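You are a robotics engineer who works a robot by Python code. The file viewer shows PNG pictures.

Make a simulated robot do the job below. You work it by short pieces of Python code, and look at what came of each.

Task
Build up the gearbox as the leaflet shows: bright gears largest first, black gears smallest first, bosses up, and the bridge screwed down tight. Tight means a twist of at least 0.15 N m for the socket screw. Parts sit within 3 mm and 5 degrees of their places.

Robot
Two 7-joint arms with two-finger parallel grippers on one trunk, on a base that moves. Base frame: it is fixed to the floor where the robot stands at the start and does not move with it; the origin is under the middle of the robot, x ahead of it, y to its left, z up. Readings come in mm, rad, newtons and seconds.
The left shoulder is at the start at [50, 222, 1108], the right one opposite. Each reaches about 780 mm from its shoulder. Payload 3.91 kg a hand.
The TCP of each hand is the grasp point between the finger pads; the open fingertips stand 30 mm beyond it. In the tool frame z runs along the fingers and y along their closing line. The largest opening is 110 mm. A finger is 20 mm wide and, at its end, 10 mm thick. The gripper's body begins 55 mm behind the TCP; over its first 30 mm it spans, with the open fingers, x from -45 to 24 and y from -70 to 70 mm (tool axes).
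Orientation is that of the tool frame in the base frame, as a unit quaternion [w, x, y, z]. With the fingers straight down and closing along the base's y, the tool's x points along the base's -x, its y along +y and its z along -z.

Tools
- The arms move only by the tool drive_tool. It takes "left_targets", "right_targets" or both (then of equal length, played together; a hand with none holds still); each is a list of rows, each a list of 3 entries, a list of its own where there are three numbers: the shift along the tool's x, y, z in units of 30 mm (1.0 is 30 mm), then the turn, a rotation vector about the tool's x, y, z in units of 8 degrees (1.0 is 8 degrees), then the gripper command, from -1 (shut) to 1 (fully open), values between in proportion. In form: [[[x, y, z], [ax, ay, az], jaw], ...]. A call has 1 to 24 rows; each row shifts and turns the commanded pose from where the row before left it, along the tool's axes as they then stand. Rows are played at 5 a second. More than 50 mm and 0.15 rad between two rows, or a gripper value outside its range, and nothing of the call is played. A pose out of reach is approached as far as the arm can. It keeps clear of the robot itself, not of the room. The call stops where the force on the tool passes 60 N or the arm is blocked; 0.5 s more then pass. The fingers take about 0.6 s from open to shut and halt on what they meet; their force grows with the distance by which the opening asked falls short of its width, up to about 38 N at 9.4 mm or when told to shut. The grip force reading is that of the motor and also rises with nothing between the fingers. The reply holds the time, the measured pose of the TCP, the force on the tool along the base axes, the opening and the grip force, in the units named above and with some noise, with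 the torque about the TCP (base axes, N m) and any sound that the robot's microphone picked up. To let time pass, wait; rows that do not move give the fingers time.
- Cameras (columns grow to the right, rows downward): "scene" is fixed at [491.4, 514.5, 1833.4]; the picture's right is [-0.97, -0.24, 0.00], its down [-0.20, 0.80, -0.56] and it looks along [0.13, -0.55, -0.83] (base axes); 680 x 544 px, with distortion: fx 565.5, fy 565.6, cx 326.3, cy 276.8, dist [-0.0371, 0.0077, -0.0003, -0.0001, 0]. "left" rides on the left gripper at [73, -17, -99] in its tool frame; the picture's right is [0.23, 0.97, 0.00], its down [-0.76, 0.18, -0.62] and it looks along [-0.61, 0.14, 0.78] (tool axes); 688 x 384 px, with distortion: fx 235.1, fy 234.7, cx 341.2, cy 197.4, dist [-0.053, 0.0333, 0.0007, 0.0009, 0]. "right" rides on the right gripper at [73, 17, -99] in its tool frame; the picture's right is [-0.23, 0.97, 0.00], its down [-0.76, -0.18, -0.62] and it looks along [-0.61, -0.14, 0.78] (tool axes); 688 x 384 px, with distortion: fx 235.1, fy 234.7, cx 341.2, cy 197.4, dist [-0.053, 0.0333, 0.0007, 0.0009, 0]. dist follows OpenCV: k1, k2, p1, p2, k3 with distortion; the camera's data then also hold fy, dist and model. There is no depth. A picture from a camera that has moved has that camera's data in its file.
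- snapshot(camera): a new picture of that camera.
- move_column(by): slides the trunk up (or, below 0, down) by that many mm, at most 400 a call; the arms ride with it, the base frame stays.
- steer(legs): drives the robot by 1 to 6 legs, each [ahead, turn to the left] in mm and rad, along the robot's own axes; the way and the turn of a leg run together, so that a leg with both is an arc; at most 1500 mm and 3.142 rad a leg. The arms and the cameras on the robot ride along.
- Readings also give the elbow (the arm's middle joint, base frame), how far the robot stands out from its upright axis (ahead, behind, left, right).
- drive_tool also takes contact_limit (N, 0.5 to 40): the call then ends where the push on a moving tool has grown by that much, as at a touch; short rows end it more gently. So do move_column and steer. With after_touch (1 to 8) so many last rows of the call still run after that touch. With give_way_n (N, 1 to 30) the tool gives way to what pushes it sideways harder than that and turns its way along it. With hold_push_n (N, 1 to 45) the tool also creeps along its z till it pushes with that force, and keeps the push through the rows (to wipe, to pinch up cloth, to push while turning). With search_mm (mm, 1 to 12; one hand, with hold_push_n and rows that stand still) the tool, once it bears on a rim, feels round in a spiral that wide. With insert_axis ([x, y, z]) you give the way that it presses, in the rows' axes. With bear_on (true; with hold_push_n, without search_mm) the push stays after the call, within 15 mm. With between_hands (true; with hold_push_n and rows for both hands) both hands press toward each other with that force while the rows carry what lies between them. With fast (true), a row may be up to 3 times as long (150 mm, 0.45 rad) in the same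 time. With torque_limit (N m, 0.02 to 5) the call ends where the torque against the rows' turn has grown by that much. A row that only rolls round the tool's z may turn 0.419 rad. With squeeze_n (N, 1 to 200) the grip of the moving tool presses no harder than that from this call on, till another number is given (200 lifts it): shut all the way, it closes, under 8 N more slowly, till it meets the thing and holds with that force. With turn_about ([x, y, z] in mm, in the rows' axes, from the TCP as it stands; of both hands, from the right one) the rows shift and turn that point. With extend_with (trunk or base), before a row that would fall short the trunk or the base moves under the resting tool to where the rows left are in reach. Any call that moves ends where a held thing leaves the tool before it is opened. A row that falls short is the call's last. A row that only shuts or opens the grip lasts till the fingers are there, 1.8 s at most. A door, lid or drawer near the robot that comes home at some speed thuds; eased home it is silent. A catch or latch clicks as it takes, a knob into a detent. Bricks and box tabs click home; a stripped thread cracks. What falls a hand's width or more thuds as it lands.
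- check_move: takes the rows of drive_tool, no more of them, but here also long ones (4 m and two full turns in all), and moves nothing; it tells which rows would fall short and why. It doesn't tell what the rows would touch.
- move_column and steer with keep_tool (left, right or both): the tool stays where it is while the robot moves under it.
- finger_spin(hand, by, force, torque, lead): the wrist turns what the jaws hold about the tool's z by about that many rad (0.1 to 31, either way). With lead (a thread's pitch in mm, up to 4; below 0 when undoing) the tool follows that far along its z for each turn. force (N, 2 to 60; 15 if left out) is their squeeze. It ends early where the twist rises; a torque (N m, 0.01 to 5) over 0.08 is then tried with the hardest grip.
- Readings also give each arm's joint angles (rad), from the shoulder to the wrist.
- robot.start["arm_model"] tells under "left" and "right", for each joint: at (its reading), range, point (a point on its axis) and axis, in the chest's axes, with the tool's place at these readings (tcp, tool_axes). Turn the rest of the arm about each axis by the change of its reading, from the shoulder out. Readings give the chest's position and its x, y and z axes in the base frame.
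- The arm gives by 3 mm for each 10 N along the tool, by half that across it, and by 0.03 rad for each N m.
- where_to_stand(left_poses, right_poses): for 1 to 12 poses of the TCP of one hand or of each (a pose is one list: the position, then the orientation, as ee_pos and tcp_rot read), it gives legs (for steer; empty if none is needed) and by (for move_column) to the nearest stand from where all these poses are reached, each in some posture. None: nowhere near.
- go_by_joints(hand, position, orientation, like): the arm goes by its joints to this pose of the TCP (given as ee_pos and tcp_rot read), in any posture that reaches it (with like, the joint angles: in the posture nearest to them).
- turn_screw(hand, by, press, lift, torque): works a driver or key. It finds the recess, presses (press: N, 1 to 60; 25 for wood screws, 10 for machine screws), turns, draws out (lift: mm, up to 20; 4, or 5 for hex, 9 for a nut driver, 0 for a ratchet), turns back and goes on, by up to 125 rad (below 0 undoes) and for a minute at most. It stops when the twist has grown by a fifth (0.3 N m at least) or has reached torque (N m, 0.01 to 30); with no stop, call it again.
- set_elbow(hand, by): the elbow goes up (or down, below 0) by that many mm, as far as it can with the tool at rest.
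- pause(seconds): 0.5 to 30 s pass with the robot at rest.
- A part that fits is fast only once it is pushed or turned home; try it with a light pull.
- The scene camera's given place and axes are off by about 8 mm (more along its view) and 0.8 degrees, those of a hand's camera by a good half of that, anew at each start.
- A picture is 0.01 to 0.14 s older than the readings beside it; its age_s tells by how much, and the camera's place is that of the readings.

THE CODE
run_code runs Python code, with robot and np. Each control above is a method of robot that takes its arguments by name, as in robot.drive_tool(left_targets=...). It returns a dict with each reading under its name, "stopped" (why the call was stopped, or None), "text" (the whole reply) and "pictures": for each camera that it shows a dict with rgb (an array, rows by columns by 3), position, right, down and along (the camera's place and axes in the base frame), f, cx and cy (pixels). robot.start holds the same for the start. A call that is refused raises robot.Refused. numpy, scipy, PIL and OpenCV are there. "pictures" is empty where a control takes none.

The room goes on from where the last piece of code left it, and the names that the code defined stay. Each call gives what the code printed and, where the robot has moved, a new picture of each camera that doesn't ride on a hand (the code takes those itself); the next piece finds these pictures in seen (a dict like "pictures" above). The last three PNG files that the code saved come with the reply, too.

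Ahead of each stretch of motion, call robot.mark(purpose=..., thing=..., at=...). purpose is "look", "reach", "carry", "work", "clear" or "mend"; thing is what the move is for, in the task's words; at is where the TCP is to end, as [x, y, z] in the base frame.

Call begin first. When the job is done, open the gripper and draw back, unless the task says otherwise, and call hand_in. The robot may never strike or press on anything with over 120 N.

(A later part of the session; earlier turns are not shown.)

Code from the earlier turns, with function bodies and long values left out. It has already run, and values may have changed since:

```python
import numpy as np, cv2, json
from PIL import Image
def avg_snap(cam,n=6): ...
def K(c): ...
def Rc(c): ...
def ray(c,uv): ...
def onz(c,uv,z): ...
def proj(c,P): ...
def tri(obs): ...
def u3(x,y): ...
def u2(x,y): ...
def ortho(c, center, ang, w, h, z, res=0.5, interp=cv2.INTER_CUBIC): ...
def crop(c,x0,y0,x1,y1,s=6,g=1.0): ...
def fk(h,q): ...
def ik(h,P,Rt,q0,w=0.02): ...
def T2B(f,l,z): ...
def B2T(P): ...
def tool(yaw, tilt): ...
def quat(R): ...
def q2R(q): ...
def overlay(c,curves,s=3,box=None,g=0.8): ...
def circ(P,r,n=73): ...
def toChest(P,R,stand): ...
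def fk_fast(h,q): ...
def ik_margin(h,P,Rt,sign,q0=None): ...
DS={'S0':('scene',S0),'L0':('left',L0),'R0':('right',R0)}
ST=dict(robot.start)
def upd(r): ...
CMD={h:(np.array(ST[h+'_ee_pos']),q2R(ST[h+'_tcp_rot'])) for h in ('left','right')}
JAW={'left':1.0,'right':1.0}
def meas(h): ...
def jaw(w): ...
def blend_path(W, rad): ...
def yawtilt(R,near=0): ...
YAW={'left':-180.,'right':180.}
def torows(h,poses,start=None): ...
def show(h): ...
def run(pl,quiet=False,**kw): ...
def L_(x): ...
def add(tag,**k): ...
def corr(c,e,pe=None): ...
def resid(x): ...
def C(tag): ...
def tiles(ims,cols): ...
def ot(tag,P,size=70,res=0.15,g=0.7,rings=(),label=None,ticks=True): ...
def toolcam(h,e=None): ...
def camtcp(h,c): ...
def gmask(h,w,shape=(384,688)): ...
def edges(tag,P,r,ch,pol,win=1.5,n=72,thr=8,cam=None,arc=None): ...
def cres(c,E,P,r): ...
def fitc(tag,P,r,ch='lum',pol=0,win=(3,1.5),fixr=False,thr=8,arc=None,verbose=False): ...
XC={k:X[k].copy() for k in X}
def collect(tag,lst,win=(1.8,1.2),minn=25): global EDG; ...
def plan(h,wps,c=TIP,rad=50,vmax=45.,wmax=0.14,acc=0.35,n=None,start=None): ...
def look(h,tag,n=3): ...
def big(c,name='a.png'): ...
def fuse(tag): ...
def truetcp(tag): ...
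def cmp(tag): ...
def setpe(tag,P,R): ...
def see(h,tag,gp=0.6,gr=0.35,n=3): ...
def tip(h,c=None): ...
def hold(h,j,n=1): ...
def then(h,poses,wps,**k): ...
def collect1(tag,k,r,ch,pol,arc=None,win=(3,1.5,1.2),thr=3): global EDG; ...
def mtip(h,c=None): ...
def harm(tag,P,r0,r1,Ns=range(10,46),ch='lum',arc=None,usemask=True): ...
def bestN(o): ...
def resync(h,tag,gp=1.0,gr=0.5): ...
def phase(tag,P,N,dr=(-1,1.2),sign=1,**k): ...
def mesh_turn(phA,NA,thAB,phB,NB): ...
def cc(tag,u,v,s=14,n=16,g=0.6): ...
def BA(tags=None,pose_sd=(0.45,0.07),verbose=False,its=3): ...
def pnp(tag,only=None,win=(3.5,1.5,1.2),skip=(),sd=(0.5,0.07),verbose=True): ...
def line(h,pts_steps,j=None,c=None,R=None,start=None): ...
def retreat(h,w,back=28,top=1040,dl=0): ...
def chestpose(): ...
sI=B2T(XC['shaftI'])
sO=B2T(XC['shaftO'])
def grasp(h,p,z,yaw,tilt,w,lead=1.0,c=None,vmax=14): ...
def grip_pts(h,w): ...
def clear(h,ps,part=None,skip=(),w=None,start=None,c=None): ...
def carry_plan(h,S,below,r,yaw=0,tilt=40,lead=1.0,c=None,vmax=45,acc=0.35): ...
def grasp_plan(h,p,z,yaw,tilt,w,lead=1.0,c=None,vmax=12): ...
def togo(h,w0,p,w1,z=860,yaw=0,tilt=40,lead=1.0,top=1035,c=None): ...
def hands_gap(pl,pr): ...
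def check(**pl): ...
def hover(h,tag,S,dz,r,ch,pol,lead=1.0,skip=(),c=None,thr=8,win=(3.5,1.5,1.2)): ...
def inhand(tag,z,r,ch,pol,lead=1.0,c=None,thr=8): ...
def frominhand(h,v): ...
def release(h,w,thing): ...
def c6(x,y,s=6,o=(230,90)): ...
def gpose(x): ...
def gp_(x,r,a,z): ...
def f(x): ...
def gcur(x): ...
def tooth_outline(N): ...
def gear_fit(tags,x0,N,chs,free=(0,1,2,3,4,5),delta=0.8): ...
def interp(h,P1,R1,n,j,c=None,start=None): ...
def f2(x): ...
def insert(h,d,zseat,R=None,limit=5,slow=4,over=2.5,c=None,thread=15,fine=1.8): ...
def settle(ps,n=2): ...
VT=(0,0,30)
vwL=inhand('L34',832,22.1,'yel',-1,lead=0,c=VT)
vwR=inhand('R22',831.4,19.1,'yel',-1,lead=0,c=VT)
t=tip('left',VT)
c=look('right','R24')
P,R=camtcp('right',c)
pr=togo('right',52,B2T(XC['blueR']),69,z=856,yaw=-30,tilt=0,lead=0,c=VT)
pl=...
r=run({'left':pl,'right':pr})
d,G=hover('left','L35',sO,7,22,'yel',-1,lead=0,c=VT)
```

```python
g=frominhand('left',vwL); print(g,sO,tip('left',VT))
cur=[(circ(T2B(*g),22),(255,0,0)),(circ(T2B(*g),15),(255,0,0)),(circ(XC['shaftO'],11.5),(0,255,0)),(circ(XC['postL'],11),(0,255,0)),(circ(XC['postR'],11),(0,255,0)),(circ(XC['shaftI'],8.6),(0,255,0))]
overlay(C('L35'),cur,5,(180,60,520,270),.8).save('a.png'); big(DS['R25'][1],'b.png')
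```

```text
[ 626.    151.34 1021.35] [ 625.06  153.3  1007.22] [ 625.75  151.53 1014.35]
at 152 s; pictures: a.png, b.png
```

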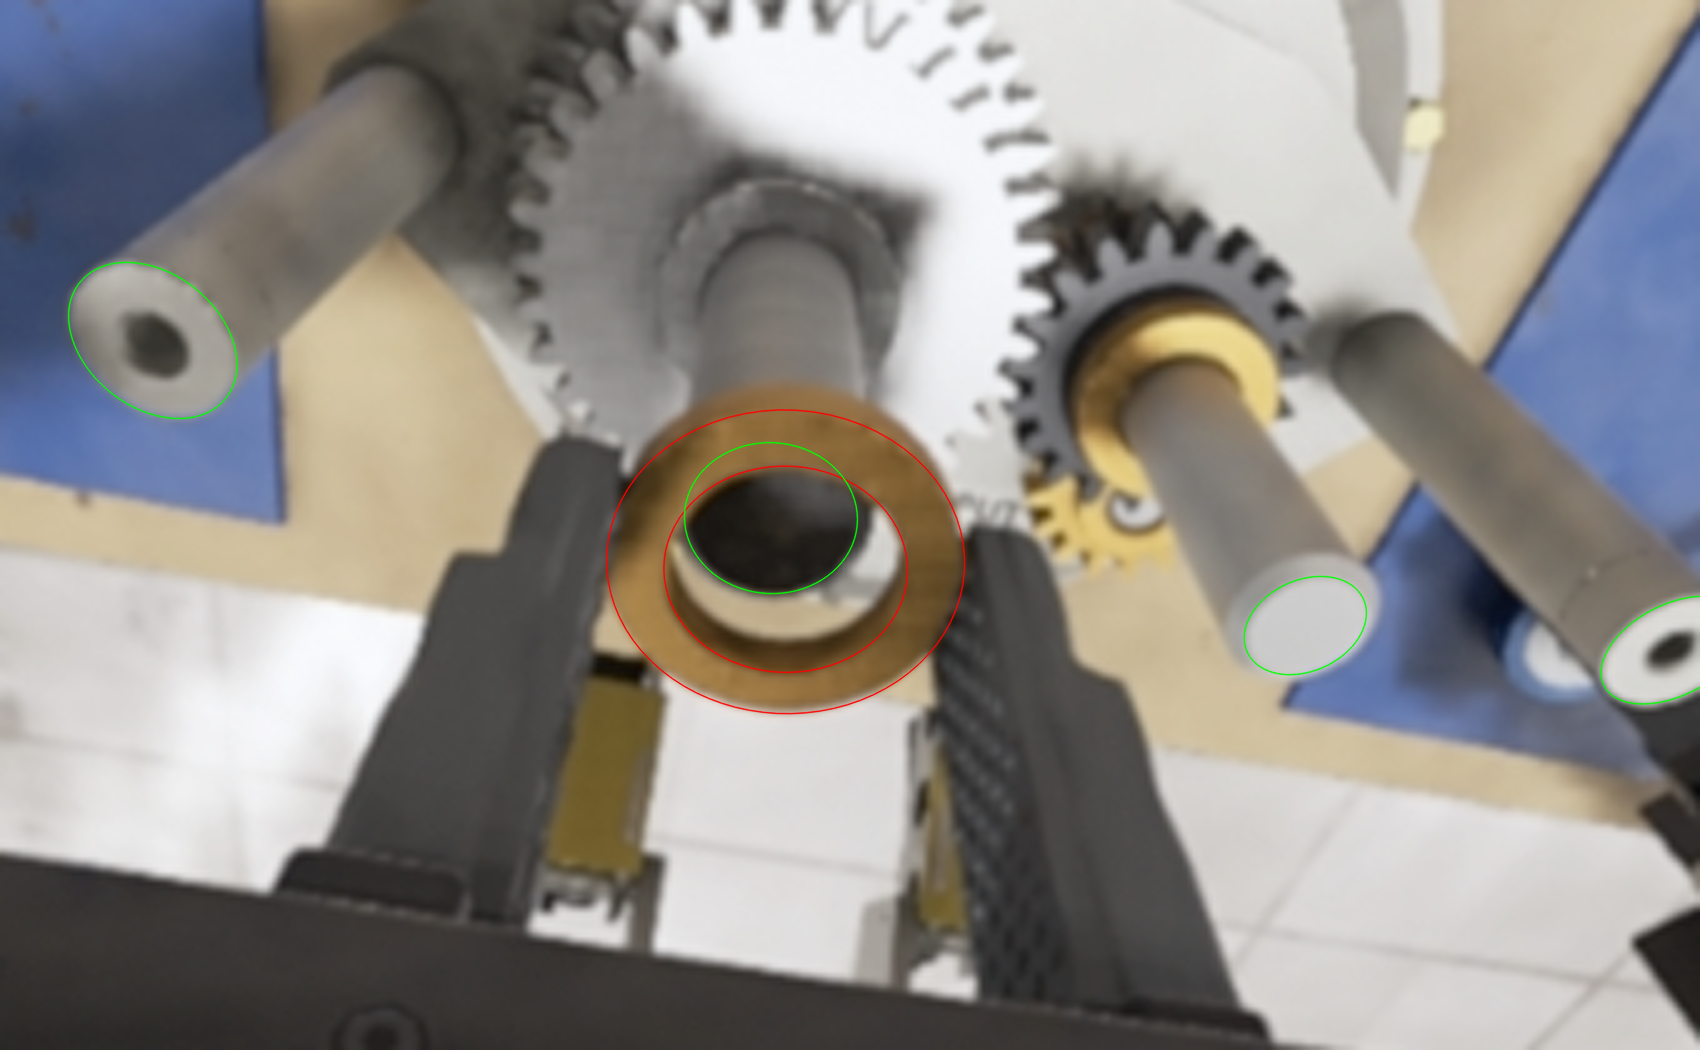

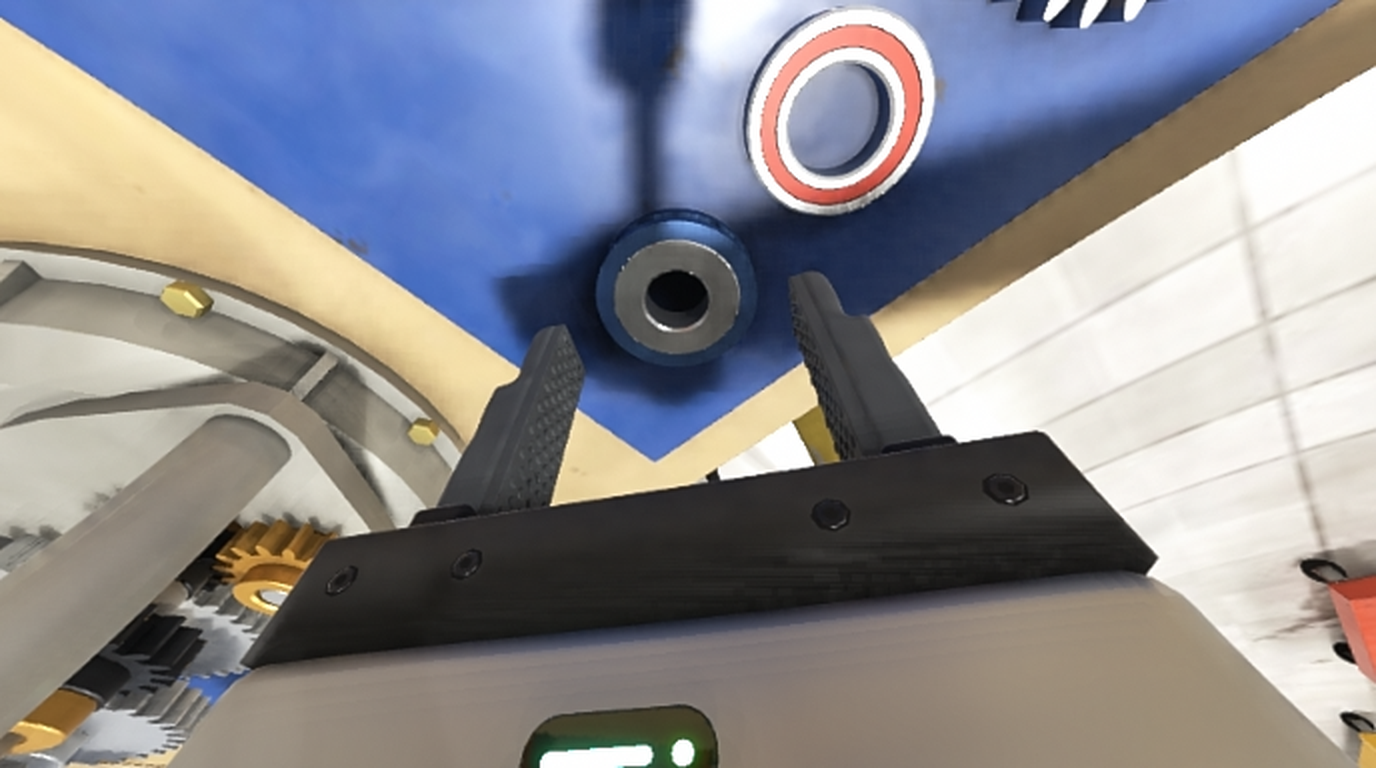

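```python
d=(sO-g)[:2]*0.9
r=insert('left',d,927.8,c=VT,over=2)
c=look('left','L36'); fuse('L36'); P,R=camtcp('left',c); print(B2T(P+R@np.array(VT))); big(c)
# second look at the third black gear from the pictures so far
for tg in ('S0','S5','R9','R13','L2','L4'):
    f_=fitc(tg,np.r_[XC['B3'][:2],844.3],12.1,'lum',0,win=(2.5,1.5,1.2),thr=3)
    if f_: print(tg,B2T(f_[0]),np.round(f_[1:],2))
```

```text
left t 157.9 tcpT [624.43 154.16 958.  ] yt [0.19 0.02] err [-0.49  0.89  2.2 ] [-0.14 -0.05  0.12] F [0.77 0.81 1.8 ] w 42.0 g 22.4 q [ 1.81  0.48 -1.77  1.59 -1.36  1.48  1.08]
tip [624.44 154.11 928.  ] wanted 927.8 meanF [0.52, 0.52, 1.85] tq [-0.01, 0.01, -0.05]
L36 cam-cmd [0.41 2.35 2.48] [-0.11  0.01  0.04] read-cmd [-0.49  0.89  2.2 ]
[624.88 154.84 928.14]
S0 [591.58 541.27 844.3 ] [12.23 71.    0.1 ]
S5 [592.4  540.09 844.3 ] [12.3  64.    0.19]
R9 [592.11 541.16 844.3 ] [11.08 72.    0.09]
R13 [591.94 540.91 844.3 ] [10.99 72.    0.09]
L4 [591.95 540.17 844.3 ] [11.78 27.    0.13]
at 158 s; pictures: scene, a.png
```

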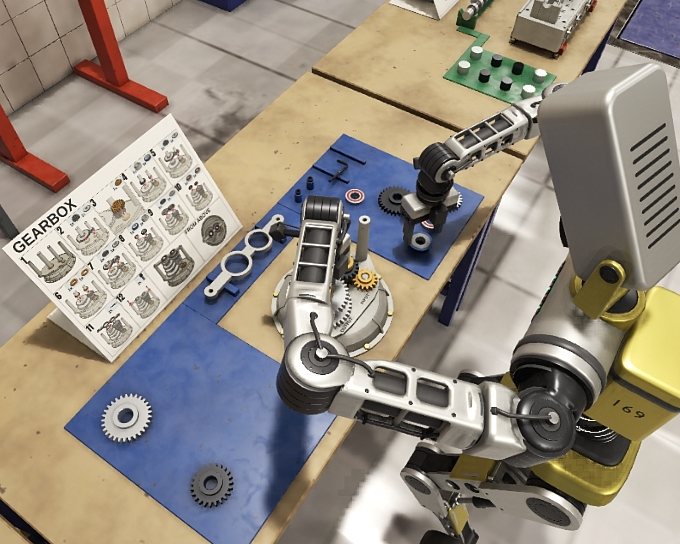

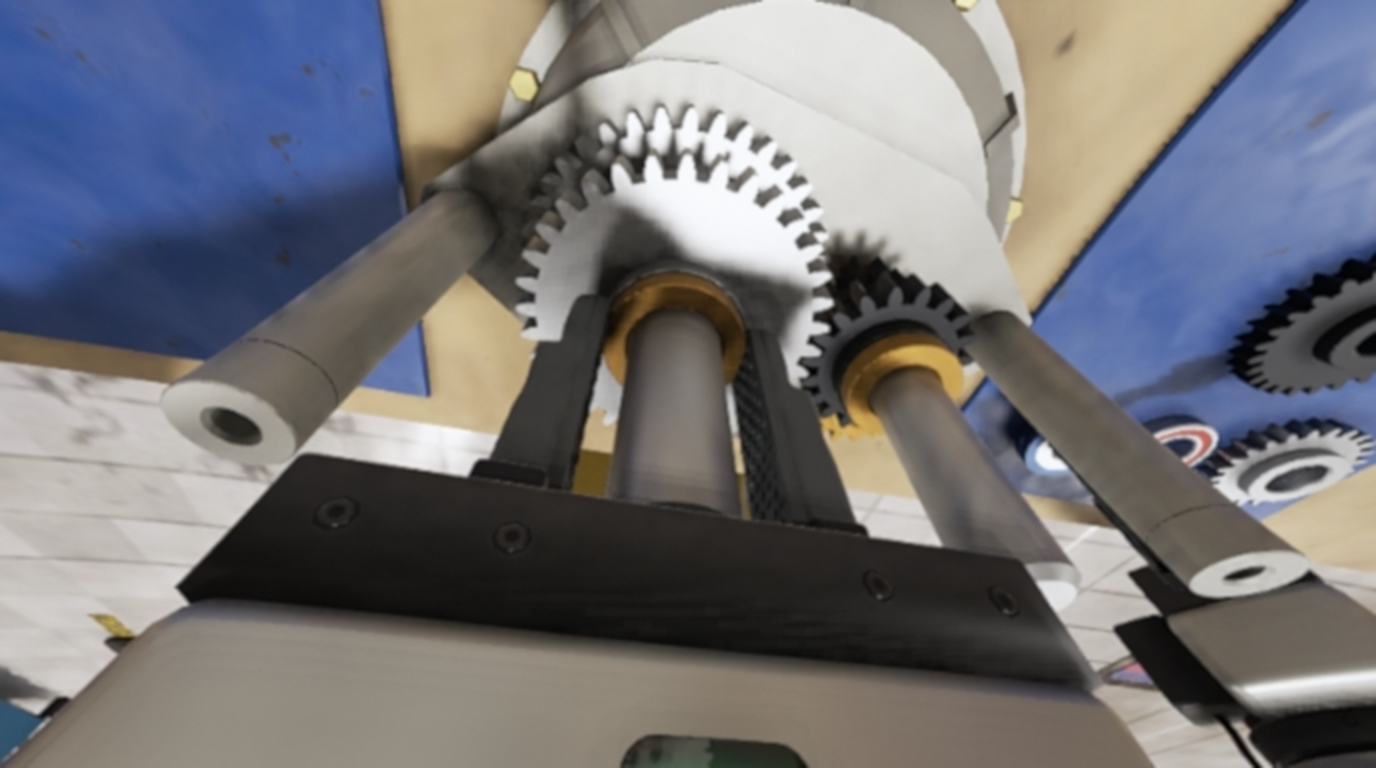

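```python
XC['B3']=T2B(592,540.8,844.3)
pnp('R25',skip=('blueR',)); f_=fitc('R25',XC['blueR'],21.6,'r',-1); pb=B2T(f_[0]); print(pb,f_[1:],tip('right',VT))
release('left',58,'large brass washer')
pl=settle(togo('left',58,B2T(XC['B3']),57,z=862,tilt=0,lead=0,c=VT),1)
pr=grasp_plan('right',pb,825.6,-30,0,69,lead=0,c=VT); pr=hold('right',jaw(69),len(pl)-len(pr)-2)+pr
clear('left',pl,c=VT); assert check(left=pl,right=pr)
robot.mark(purpose='reach',thing='third black gear (left hand), small blue collar (right hand)',at=L_(pl[-1][0]))
r=run({'left':pl,'right':pr},squeeze_n=28)
c=see('left','L37',gp=0.8); c2=see('right','R26',gp=0.5); print(tip('right',VT),mtip('right',VT))
f_=fitc('L37',XC['B3'],12.1,'lum',0,thr=3); print(B2T(f_[0]),f_[1:],tip('left',VT))
tiles([ot('L37',XC['B3'],90,.15,g=.5),crop(c2,240,100,440,260,4)],2).save('b.png')
```

```text
pnp [-0.07  0.09 -0.32] [0.16 0.04 0.05] redL[-0.  0.] redL[ 0. -0.]
[ 552.16 -133.69  838.4 ] (np.float64(21.795736046522084), 72, np.float64(0.1440305337557425)) [ 550.92 -133.87  854.82]
left 16 rows; clearance [('shaftO', 8.6, 0), ('B2', 10.7, 0), ('W2', 10.7, 0), ('shaftI', 12.2, 0)]
every row is in reach
left t 162.3 tcpT [592.39 541.89 892.6 ] yt [0.19 0.13] err [0.39 1.09 0.6 ] [-0.09 -0.13  0.19] F [-1.06  0.57 -0.1 ] w 56.8 g 0.0 q [ 1.75  1.29 -1.87  1.44 -1.5   1.44  0.13]
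right t 162.3 tcpT [ 551.85 -133.83  855.  ] yt [-29.9    0.05] err [-0.31 -0.13 -0.6 ] [-0.11  0.01  0.1 ] F [0.95 0.03 0.7 ] w 55.8 g 23.1 q [ 1.51  0.87 -1.71  1.99 -1.68  1.42  1.64]
L37 cam-cmd [ 0.25  1.59 -0.56] [-0.18 -0.16  0.02] read-cmd [0.39 1.09 0.6 ]
R26 cam-cmd [-0.48 -0.47  0.83] [-0.09  0.01  0.11] read-cmd [-0.31 -0.13 -0.6 ]
[ 551.96 -133.86  825.66] [ 551.85 -133.89  825.  ]
[591.95 540.95 844.3 ] (np.float64(11.676127278765293), 71, np.float64(0.21487931729868376)) [592.28 541.85 862.02]
at 162 s; pictures: scene, b.png
```

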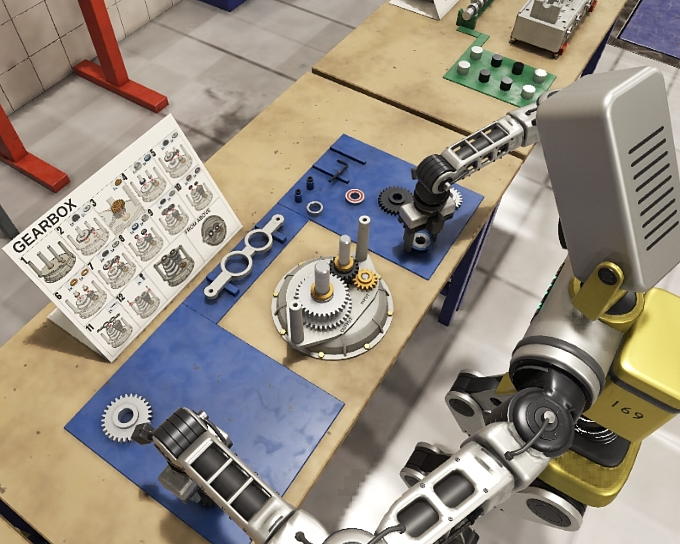

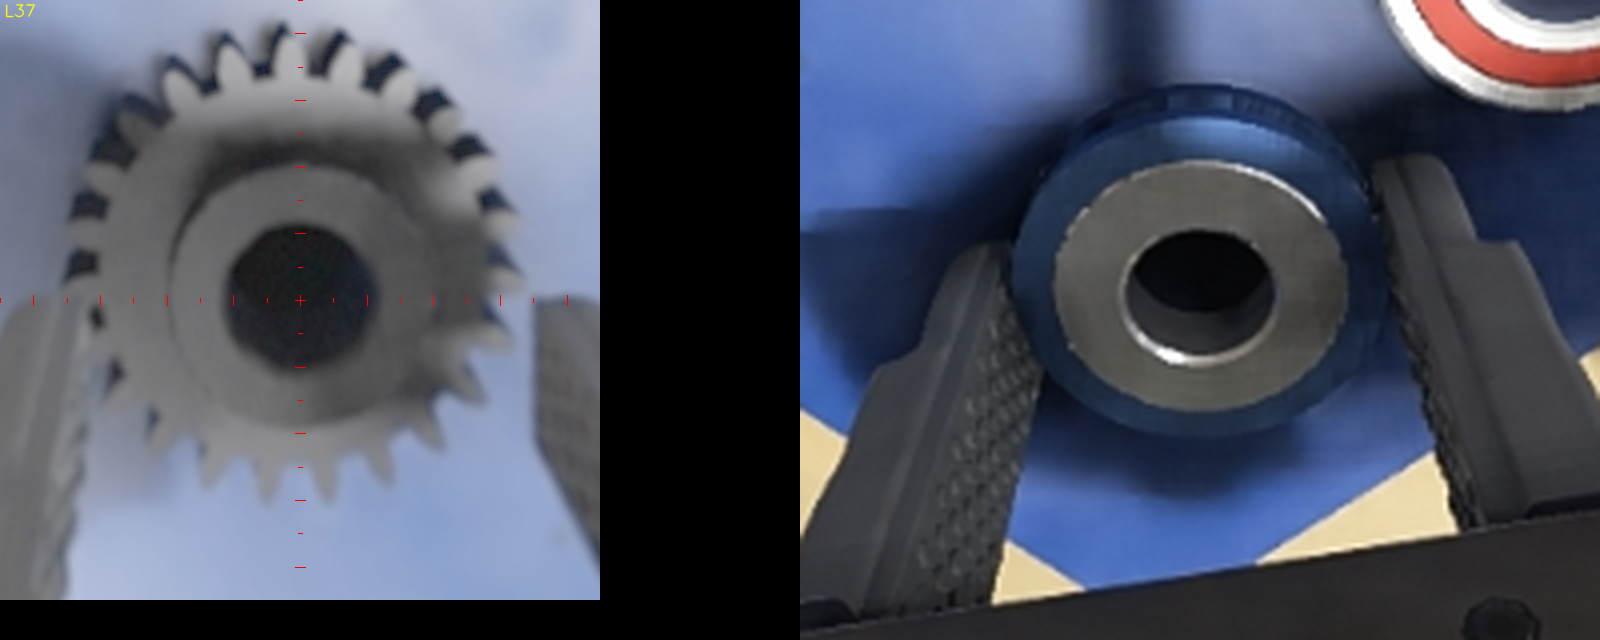

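```python
p=B2T(f_[0])
r=run({'left':settle(grasp_plan('left',p,838.0,0,0,57,lead=0,c=VT),1)},squeeze_n=30)
c=see('left','L38',gp=0.5); print(tip('left',VT),mtip('left',VT))
vB3=inhand('L38',844.3,11.8,'lum',1,lead=0,c=VT,thr=3); zg=(tip('left',VT)[2]+mtip('left',VT)[2])/2
P,R=truetcp('L38'); print(phase('L38',P+R@vB3-[0,0,7.2],23,arc=(-45,45),dr=(-1.5,0.5)),ST['right_gripper_width'])
assert 37<ST['left_gripper_width']<41
pl=settle(carry_plan('left',sI,14,37.5,tilt=0,lead=0,c=VT,vmax=38,acc=0.3))
clear('left',pl,(37.5,-14),w=39,c=VT); hands_gap(pl,hold('right',-1)); assert check(left=pl)
robot.mark(purpose='carry',thing='third black gear',at=L_(T2B(sI[0],sI[1],978)))
r=run({'left':pl}); assert not r['stopped']
def hov(h,tag,S,v,rings,key,skip=()):
    see(h,tag,gp=0.8); pnp(tag,skip=skip); g=frominhand(h,v); print('part',g,'move',(S-g)[:2])
    cur=[(circ(T2B(*g),r),(255,0,0)) for r in rings]+[(circ(XC[k],r),(0,255,0)) for k,r in (('shaftO',11.5),('postL',11),('postR',11),('shaftI',8.6))]
    overlay(C(tag),cur,4,(130,50,560,270),.7).save('a.png'); return (S-g)[:2],T2B(*g)
d,G=hov('left','L39',sI,vB3,(11.8,20),'shaftI')
print(phase('L39',G-[0,0,7.2],23,arc=(-45,45),dr=(-1.5,0.5)),phase('L39',G-[0,0,7.2],23,arc=(140,220),sign=-1))
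Image.fromarray(ot('L39',G-[0,0,7.2],90,.12,g=.6)).save('b.png')
```

```text
left t 164.8 tcpT [592.07 539.54 868.3 ] yt [0.19 0.13] err [ 0.12 -1.41  0.3 ] [-0.09 -0.13  0.19] F [0.94 0.34 0.2 ] w 39.7 g 29.8 q [ 1.69  1.29 -1.89  1.43 -1.51  1.38  0.14]
L38 cam-cmd [ 0.15 -0.48  0.2 ] [-0.18 -0.12  0.15] read-cmd [ 0.12 -1.41  0.3 ]
[592.04 540.45 838.13] [592.14 539.49 838.3 ]
in hand [-0.78 -0.01  6.17] [11.87 64.    0.12]
(np.float64(0.9788238340303255), np.float64(48.79857397747068)) 55.8
left 21 rows; clearance [('part-shaftI', 7.0, 18), ('shaftI', 21.0, 18), ('part-shaftO', 22.4, 17), ('part-postR', 24.4, 18)]
hands gap (146, 18)
every row is in reach
left t 169.1 tcpT [ 623.45   75.59 1059.5 ] yt [0.19 0.13] err [-2.64  0.36  1.3 ] [-0.09 -0.13  0.19] F [ 0.21 -0.88 -3.2 ] w 39.7 g 30.3 q [ 1.96  0.22 -1.66  1.33 -1.2   1.65  1.11]
L39 cam-cmd [-1.5  -0.57 -1.08] [-0.09 -0.08  0.08] read-cmd [-2.64  0.36  1.3 ]
pnp [-0.87  0.51  0.05] [-0.1  -0.03  0.04] postL[-0.2  0.3] postR[-0.  -0.3] postL[ 0.2 -0.3] postR[0.3 0.2] shaftO[-0.2  0.2] redS[-0.2 -0.2] redS[-0.3 -0.1] redL[-0.   0.2] redL[-0.1  0.3] W4[-0.   0.1] blueR[ 0.1 -0.6]
part [ 622.94   75.4  1034.46] move [ 3.15 -0.17]
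(np.float64(1.0533391535746246), np.float64(28.042252641611164)) (np.float64(0.4224317087714121), np.float64(48.153965685234446))
at 169 s; pictures: scene, a.png, b.png
```

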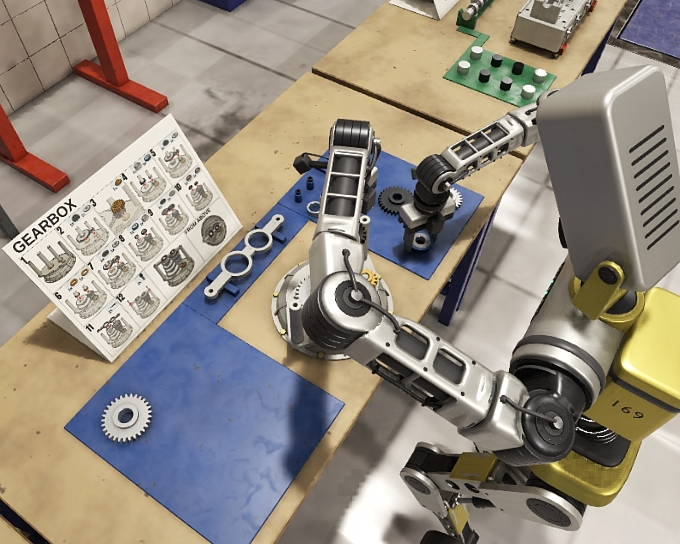

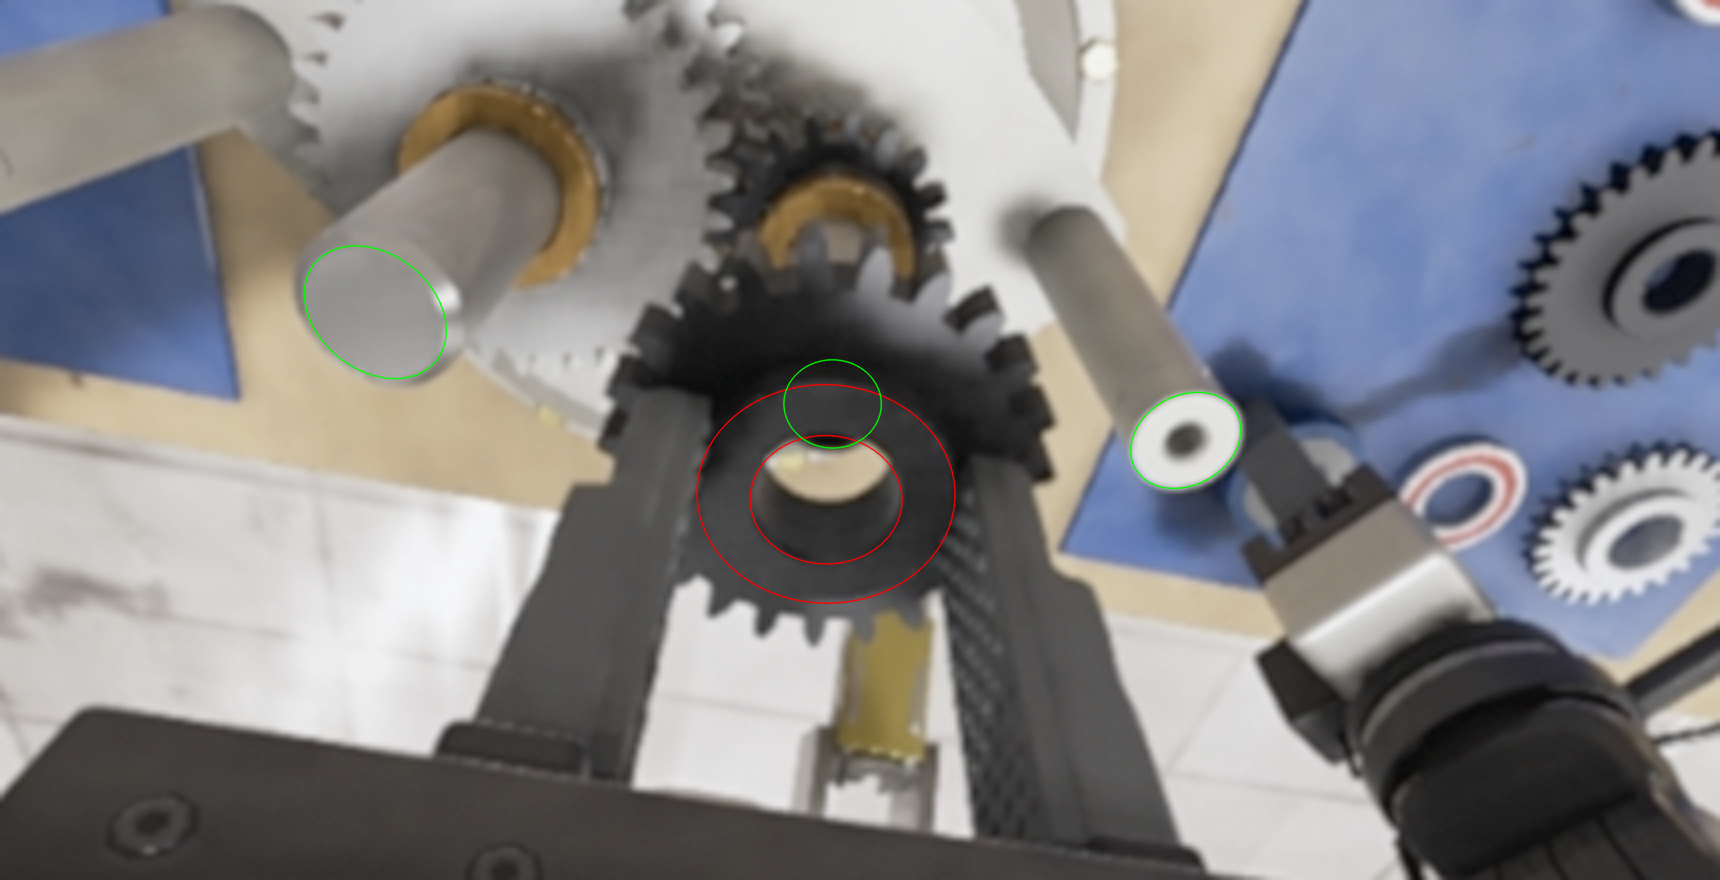

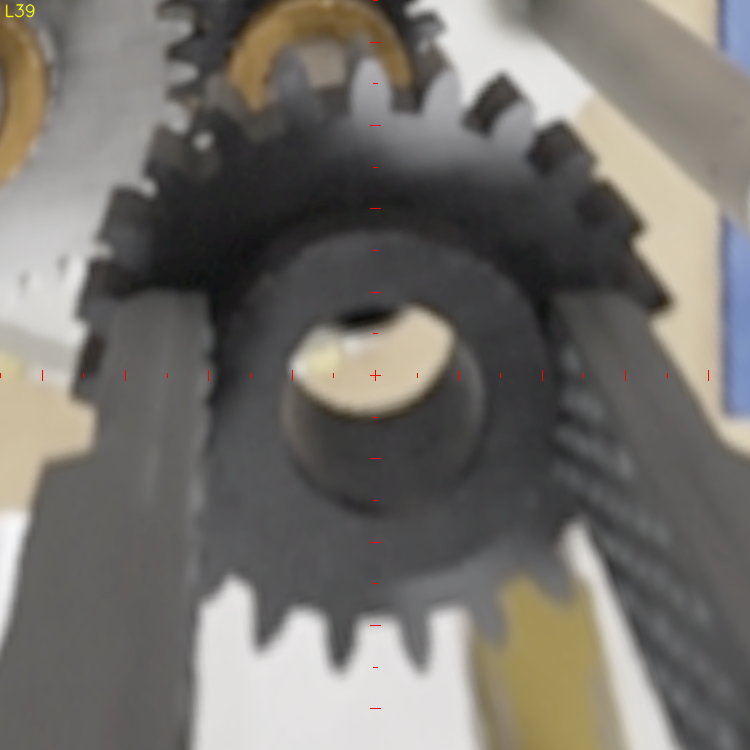

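```python
print(d, vB3)
print({h:np.round(tip(h,VT),2) for h in ['left','right']}, YAW, JAW)
```

```text
[ 3.15 -0.17] [-0.78  0.01 23.83]
{'left': array([ 623.73,   75.4 , 1028.28]), 'right': array([ 551.96, -133.86,  825.66])} {'left': np.float64(0.0), 'right': np.float64(-30.0)} {'left': -1.0, 'right': -1.0}
at 169 s; pictures: none, as the robot has not moved
```

View /tmp/a.png

```text
The path /tmp/a.png does not exist. Please provide a valid path.
```

```python
print(DS['L39'][1].keys())
cm0=CMD['left']
d2,G=hov('left','L40',sI,vB3,[20,36],'B3')
print(d,d2, B2T(CMD['left'][0]-cm0[0]))
```

```text
dict_keys(['position', 'right', 'down', 'along', 'f', 'cx', 'cy', 'fy', 'dist', 'model', 'age_s', 'rgb', 'rgbf', 'tcp', 'w', 'cmd', 'raw', 'mask'])
L40 cam-cmd [ 0.91 -0.8  -1.16] [ 0.03  0.02 -0.01] read-cmd [-0.23  0.13  1.22]
pnp [-0.37  0.29 -0.18] [-0.04 -0.01 -0.03] postL[-0.1  0. ] postR[-0.  -0.2] postR[0.3 0.3] shaftO[-0.1  0. ] redS[-0.2 -0.4] redS[-0.3 -0.3] redL[-0.   0.2] redL[-0.1  0.3] W4[-0.  0.] blueR[ 0.2 -0.5]
part [ 622.88   75.39 1034.28] move [ 3.2  -0.16]
[ 3.15 -0.17] [ 3.2  -0.16] [-0.07 -0.   -0.18]
at 169 s; pictures: a.png
```

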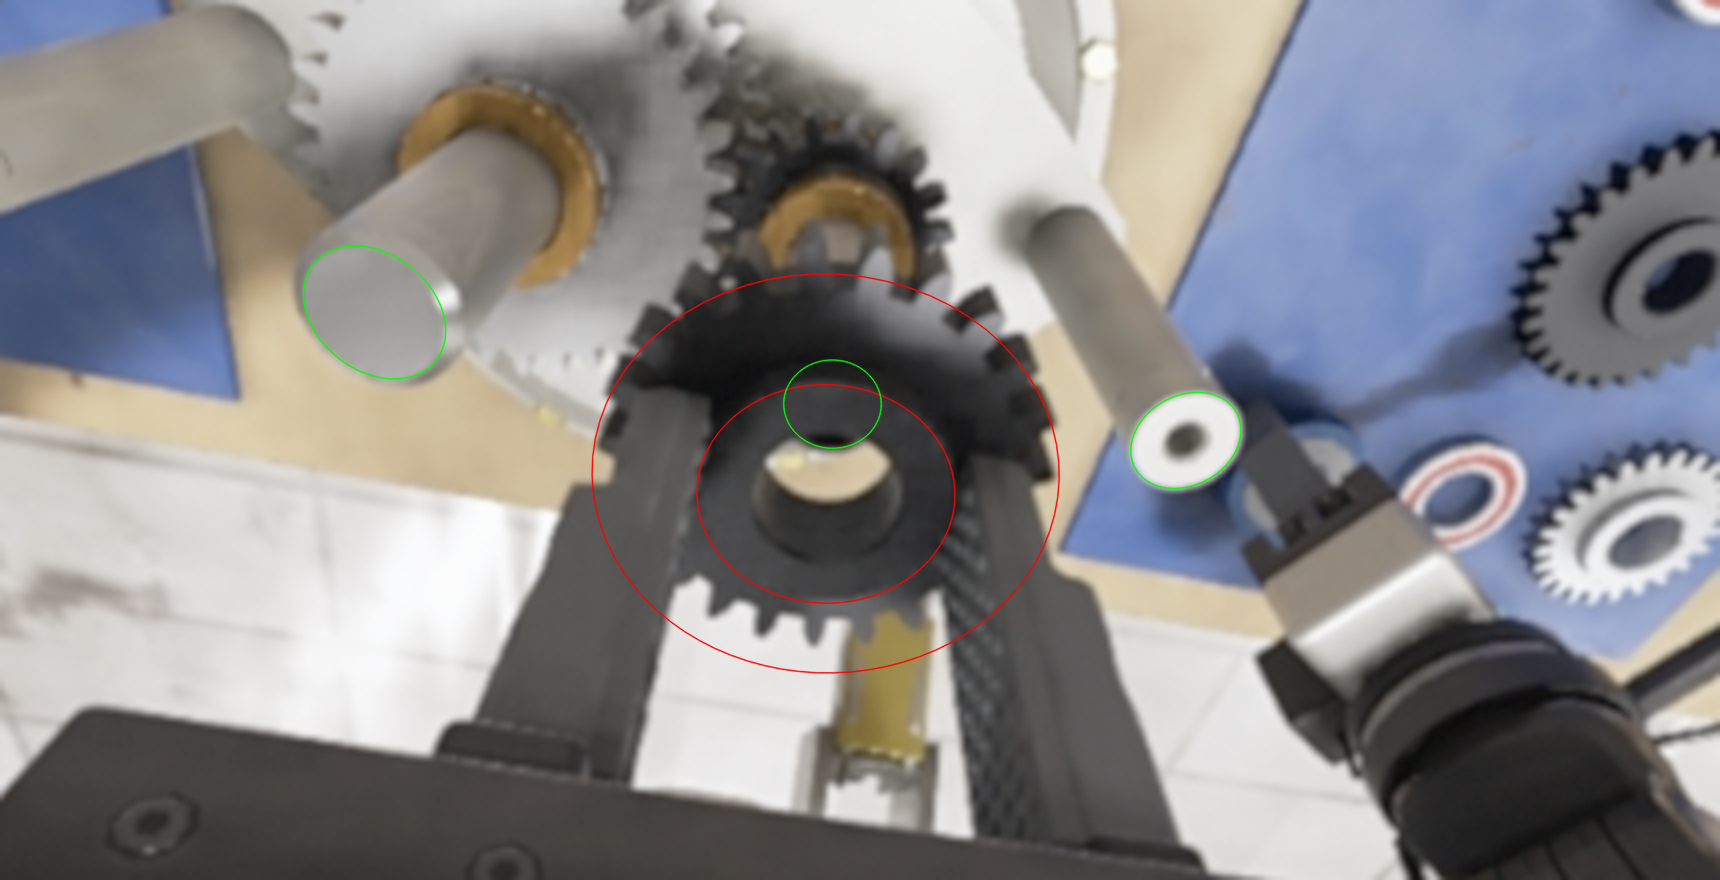

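```python
t=tip('left',VT)
robot.mark(purpose='carry',thing='third black gear',at=L_(T2B(sI[0],sI[1],978.5)))
x,y=t[0]+d2[0],t[1]+d2[1]
ps=line('left',[([x,y,t[2]-1.5],9),([x,y,t[2]-3],9)],c=VT)
r=run({'left':ps},contact_limit=5)
d,G=hov('left','L41',sI,vB3,[20,36],'B3')
```

```text
left t 170.0 tcpT [ 628.45   76.45 1055.4 ] yt [0.19 0.13] err [1.64 1.15 0.29] [ 0.05 -0.01  0.11] F [ 0.33  0.55 -2.6 ] w 39.7 g 29.9 q [ 1.95  0.21 -1.67  1.32 -1.21  1.65  1.1 ]
L41 cam-cmd [ 0.82 -0.86 -0.31] [-0.02  0.08  0.04] read-cmd [1.64 1.15 0.29]
pnp [ 0.34 -0.16 -0.03] [ 0.05  0.01 -0.02] postR[-0.1 -0.2] postL[ 0. -0.] postR[0.2 0.3] shaftO[-0.2  0.2] redS[-0.1 -0.2] redS[-0.2 -0.1] redL[-0.   0.1] redL[-0.1  0.3] W4[ 0.1 -0.1] blueR[ 0.2 -0.6]
part [ 627.35   75.3  1031.26] move [-1.27 -0.07]
at 170 s; pictures: scene, a.png
```

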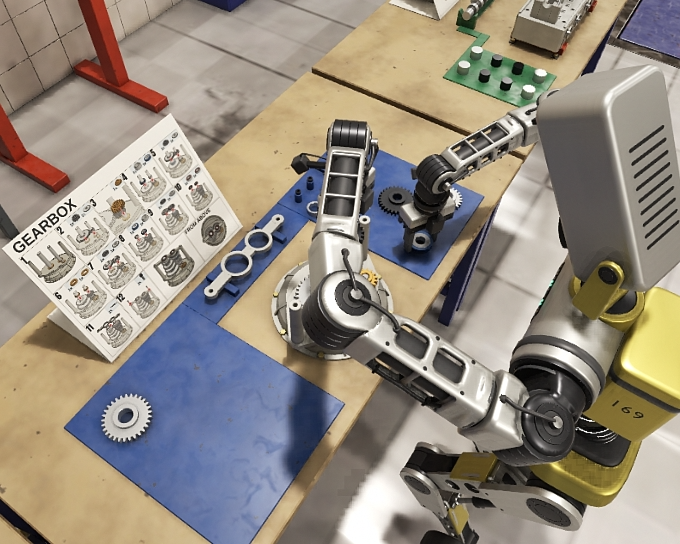

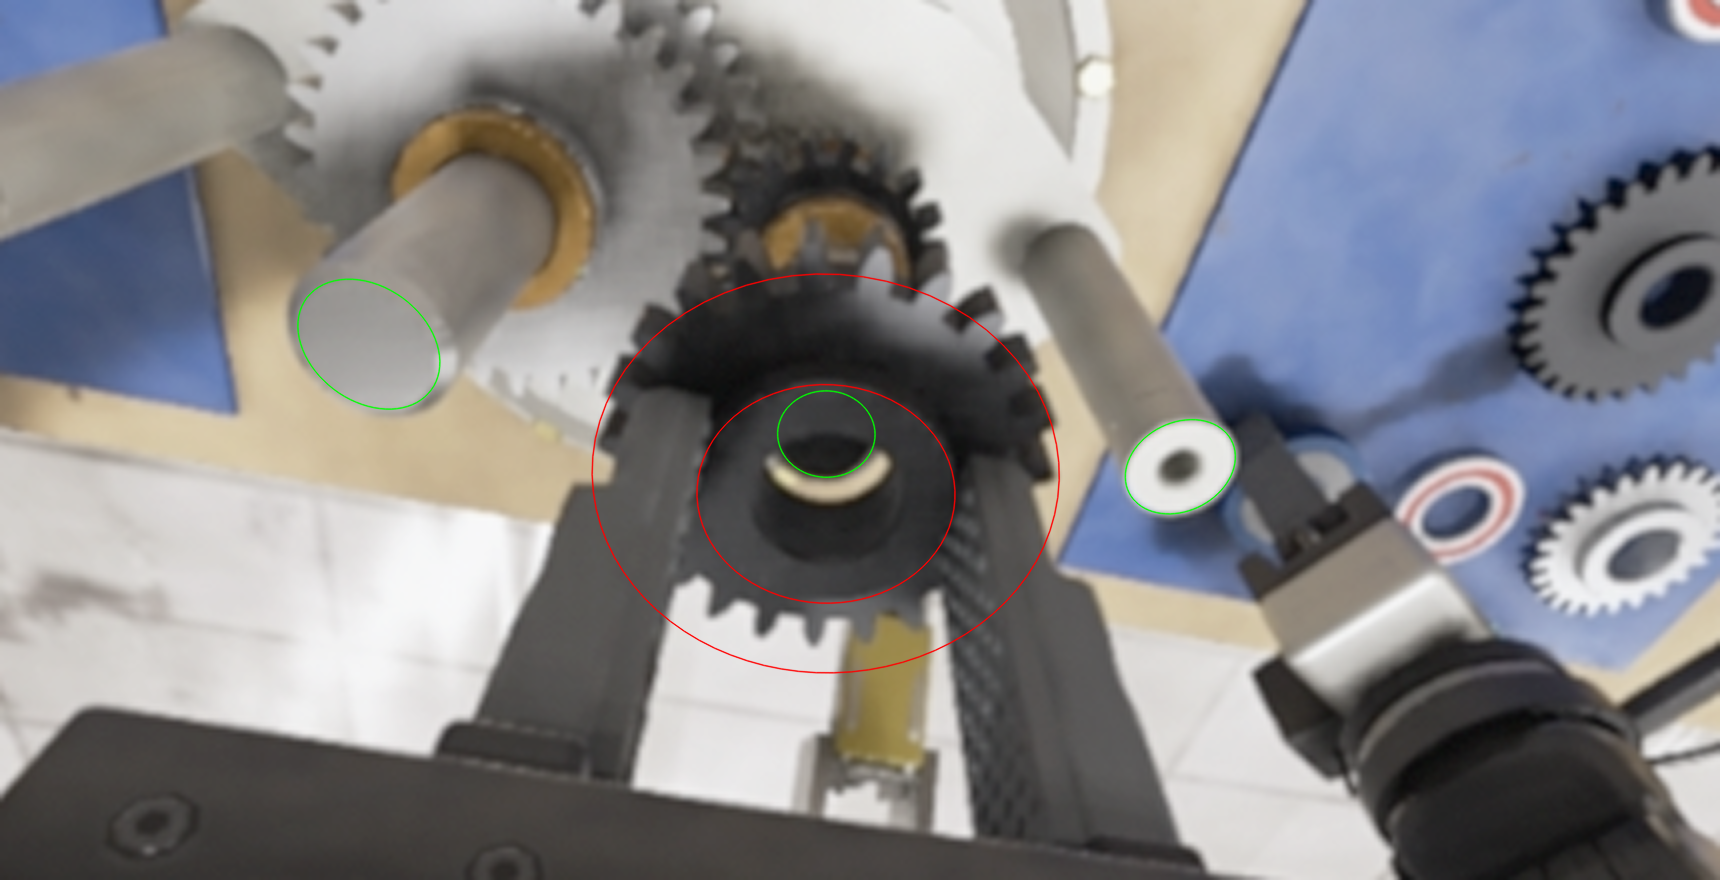

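```python
r=insert('left',[-1.0,-0.2],948.5,c=VT,thread=13)
```

```text
STOPPED: stopped in row 17 (left hand): the force on the tool changed by as much as was asked; the commanded pose now lies on the row's line, as far along as the tool got
left t 175.4 tcpT [625.97  75.66 979.8 ] yt [0.19 0.13] err [0. 0. 0.] [0. 0. 0.] F [ 0.39 -0.5  -2.7 ] w 39.7 g 30.2 q [ 1.83  0.24 -1.74  1.42 -1.31  1.51  1.15]
tip [626.04  75.61 949.8 ] wanted 948.5 meanF [-1.03, 0.49, 2.05] tq [0.01, -0.01, 0.0]
at 175 s; pictures: scene
```

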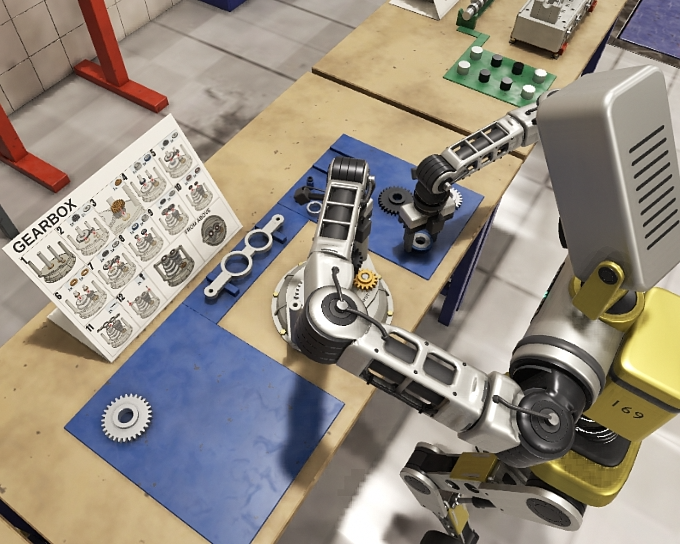

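```python
see('left','L42',gp=0.8); pnp('L42')
g=frominhand('left',vB3); print(g, tip('left',VT))
print(phase('L42',T2B(sI[0],sI[1],g[2]-7.1),23))
big('L42') if False else None
print({k:v for k,v in ST.items() if 'chest' in k or 'base' in k})
overlay(C('L42'),[(circ(T2B(*g),20),(255,0,0))],4,(130,20,560,270),.7).save('a.png')
```

```text
L42 cam-cmd [-0.34 -0.17 -0.3 ] [-0.05  0.17 -0.14] read-cmd [0. 0. 0.]
pnp [ 0.55 -0.21 -0.81] [-0.05  0.01 -0.09] postR[-0.1 -0.2] postR[0.7 0.6] shaftO[-0.6  0.3] redS[-0.3 -0.5] redS[-0.3 -0.5] redL[-0.1 -0.1] redL[-0.2  0.1] W4[-0.1 -0.4]
[625.65  75.32 955.05] [626.43  75.31 948.88]
(np.float64(1.3077556595378377), np.float64(8.973316802864305))
{'chest position': [165.7, -0.2, 1106.9], 'chest axes': [[0.9393, -0.3432, -0.0001], [0.3432, 0.9393, 0.0], [0.0001, 0.0, 1.0]]}
at 175 s; pictures: a.png
```

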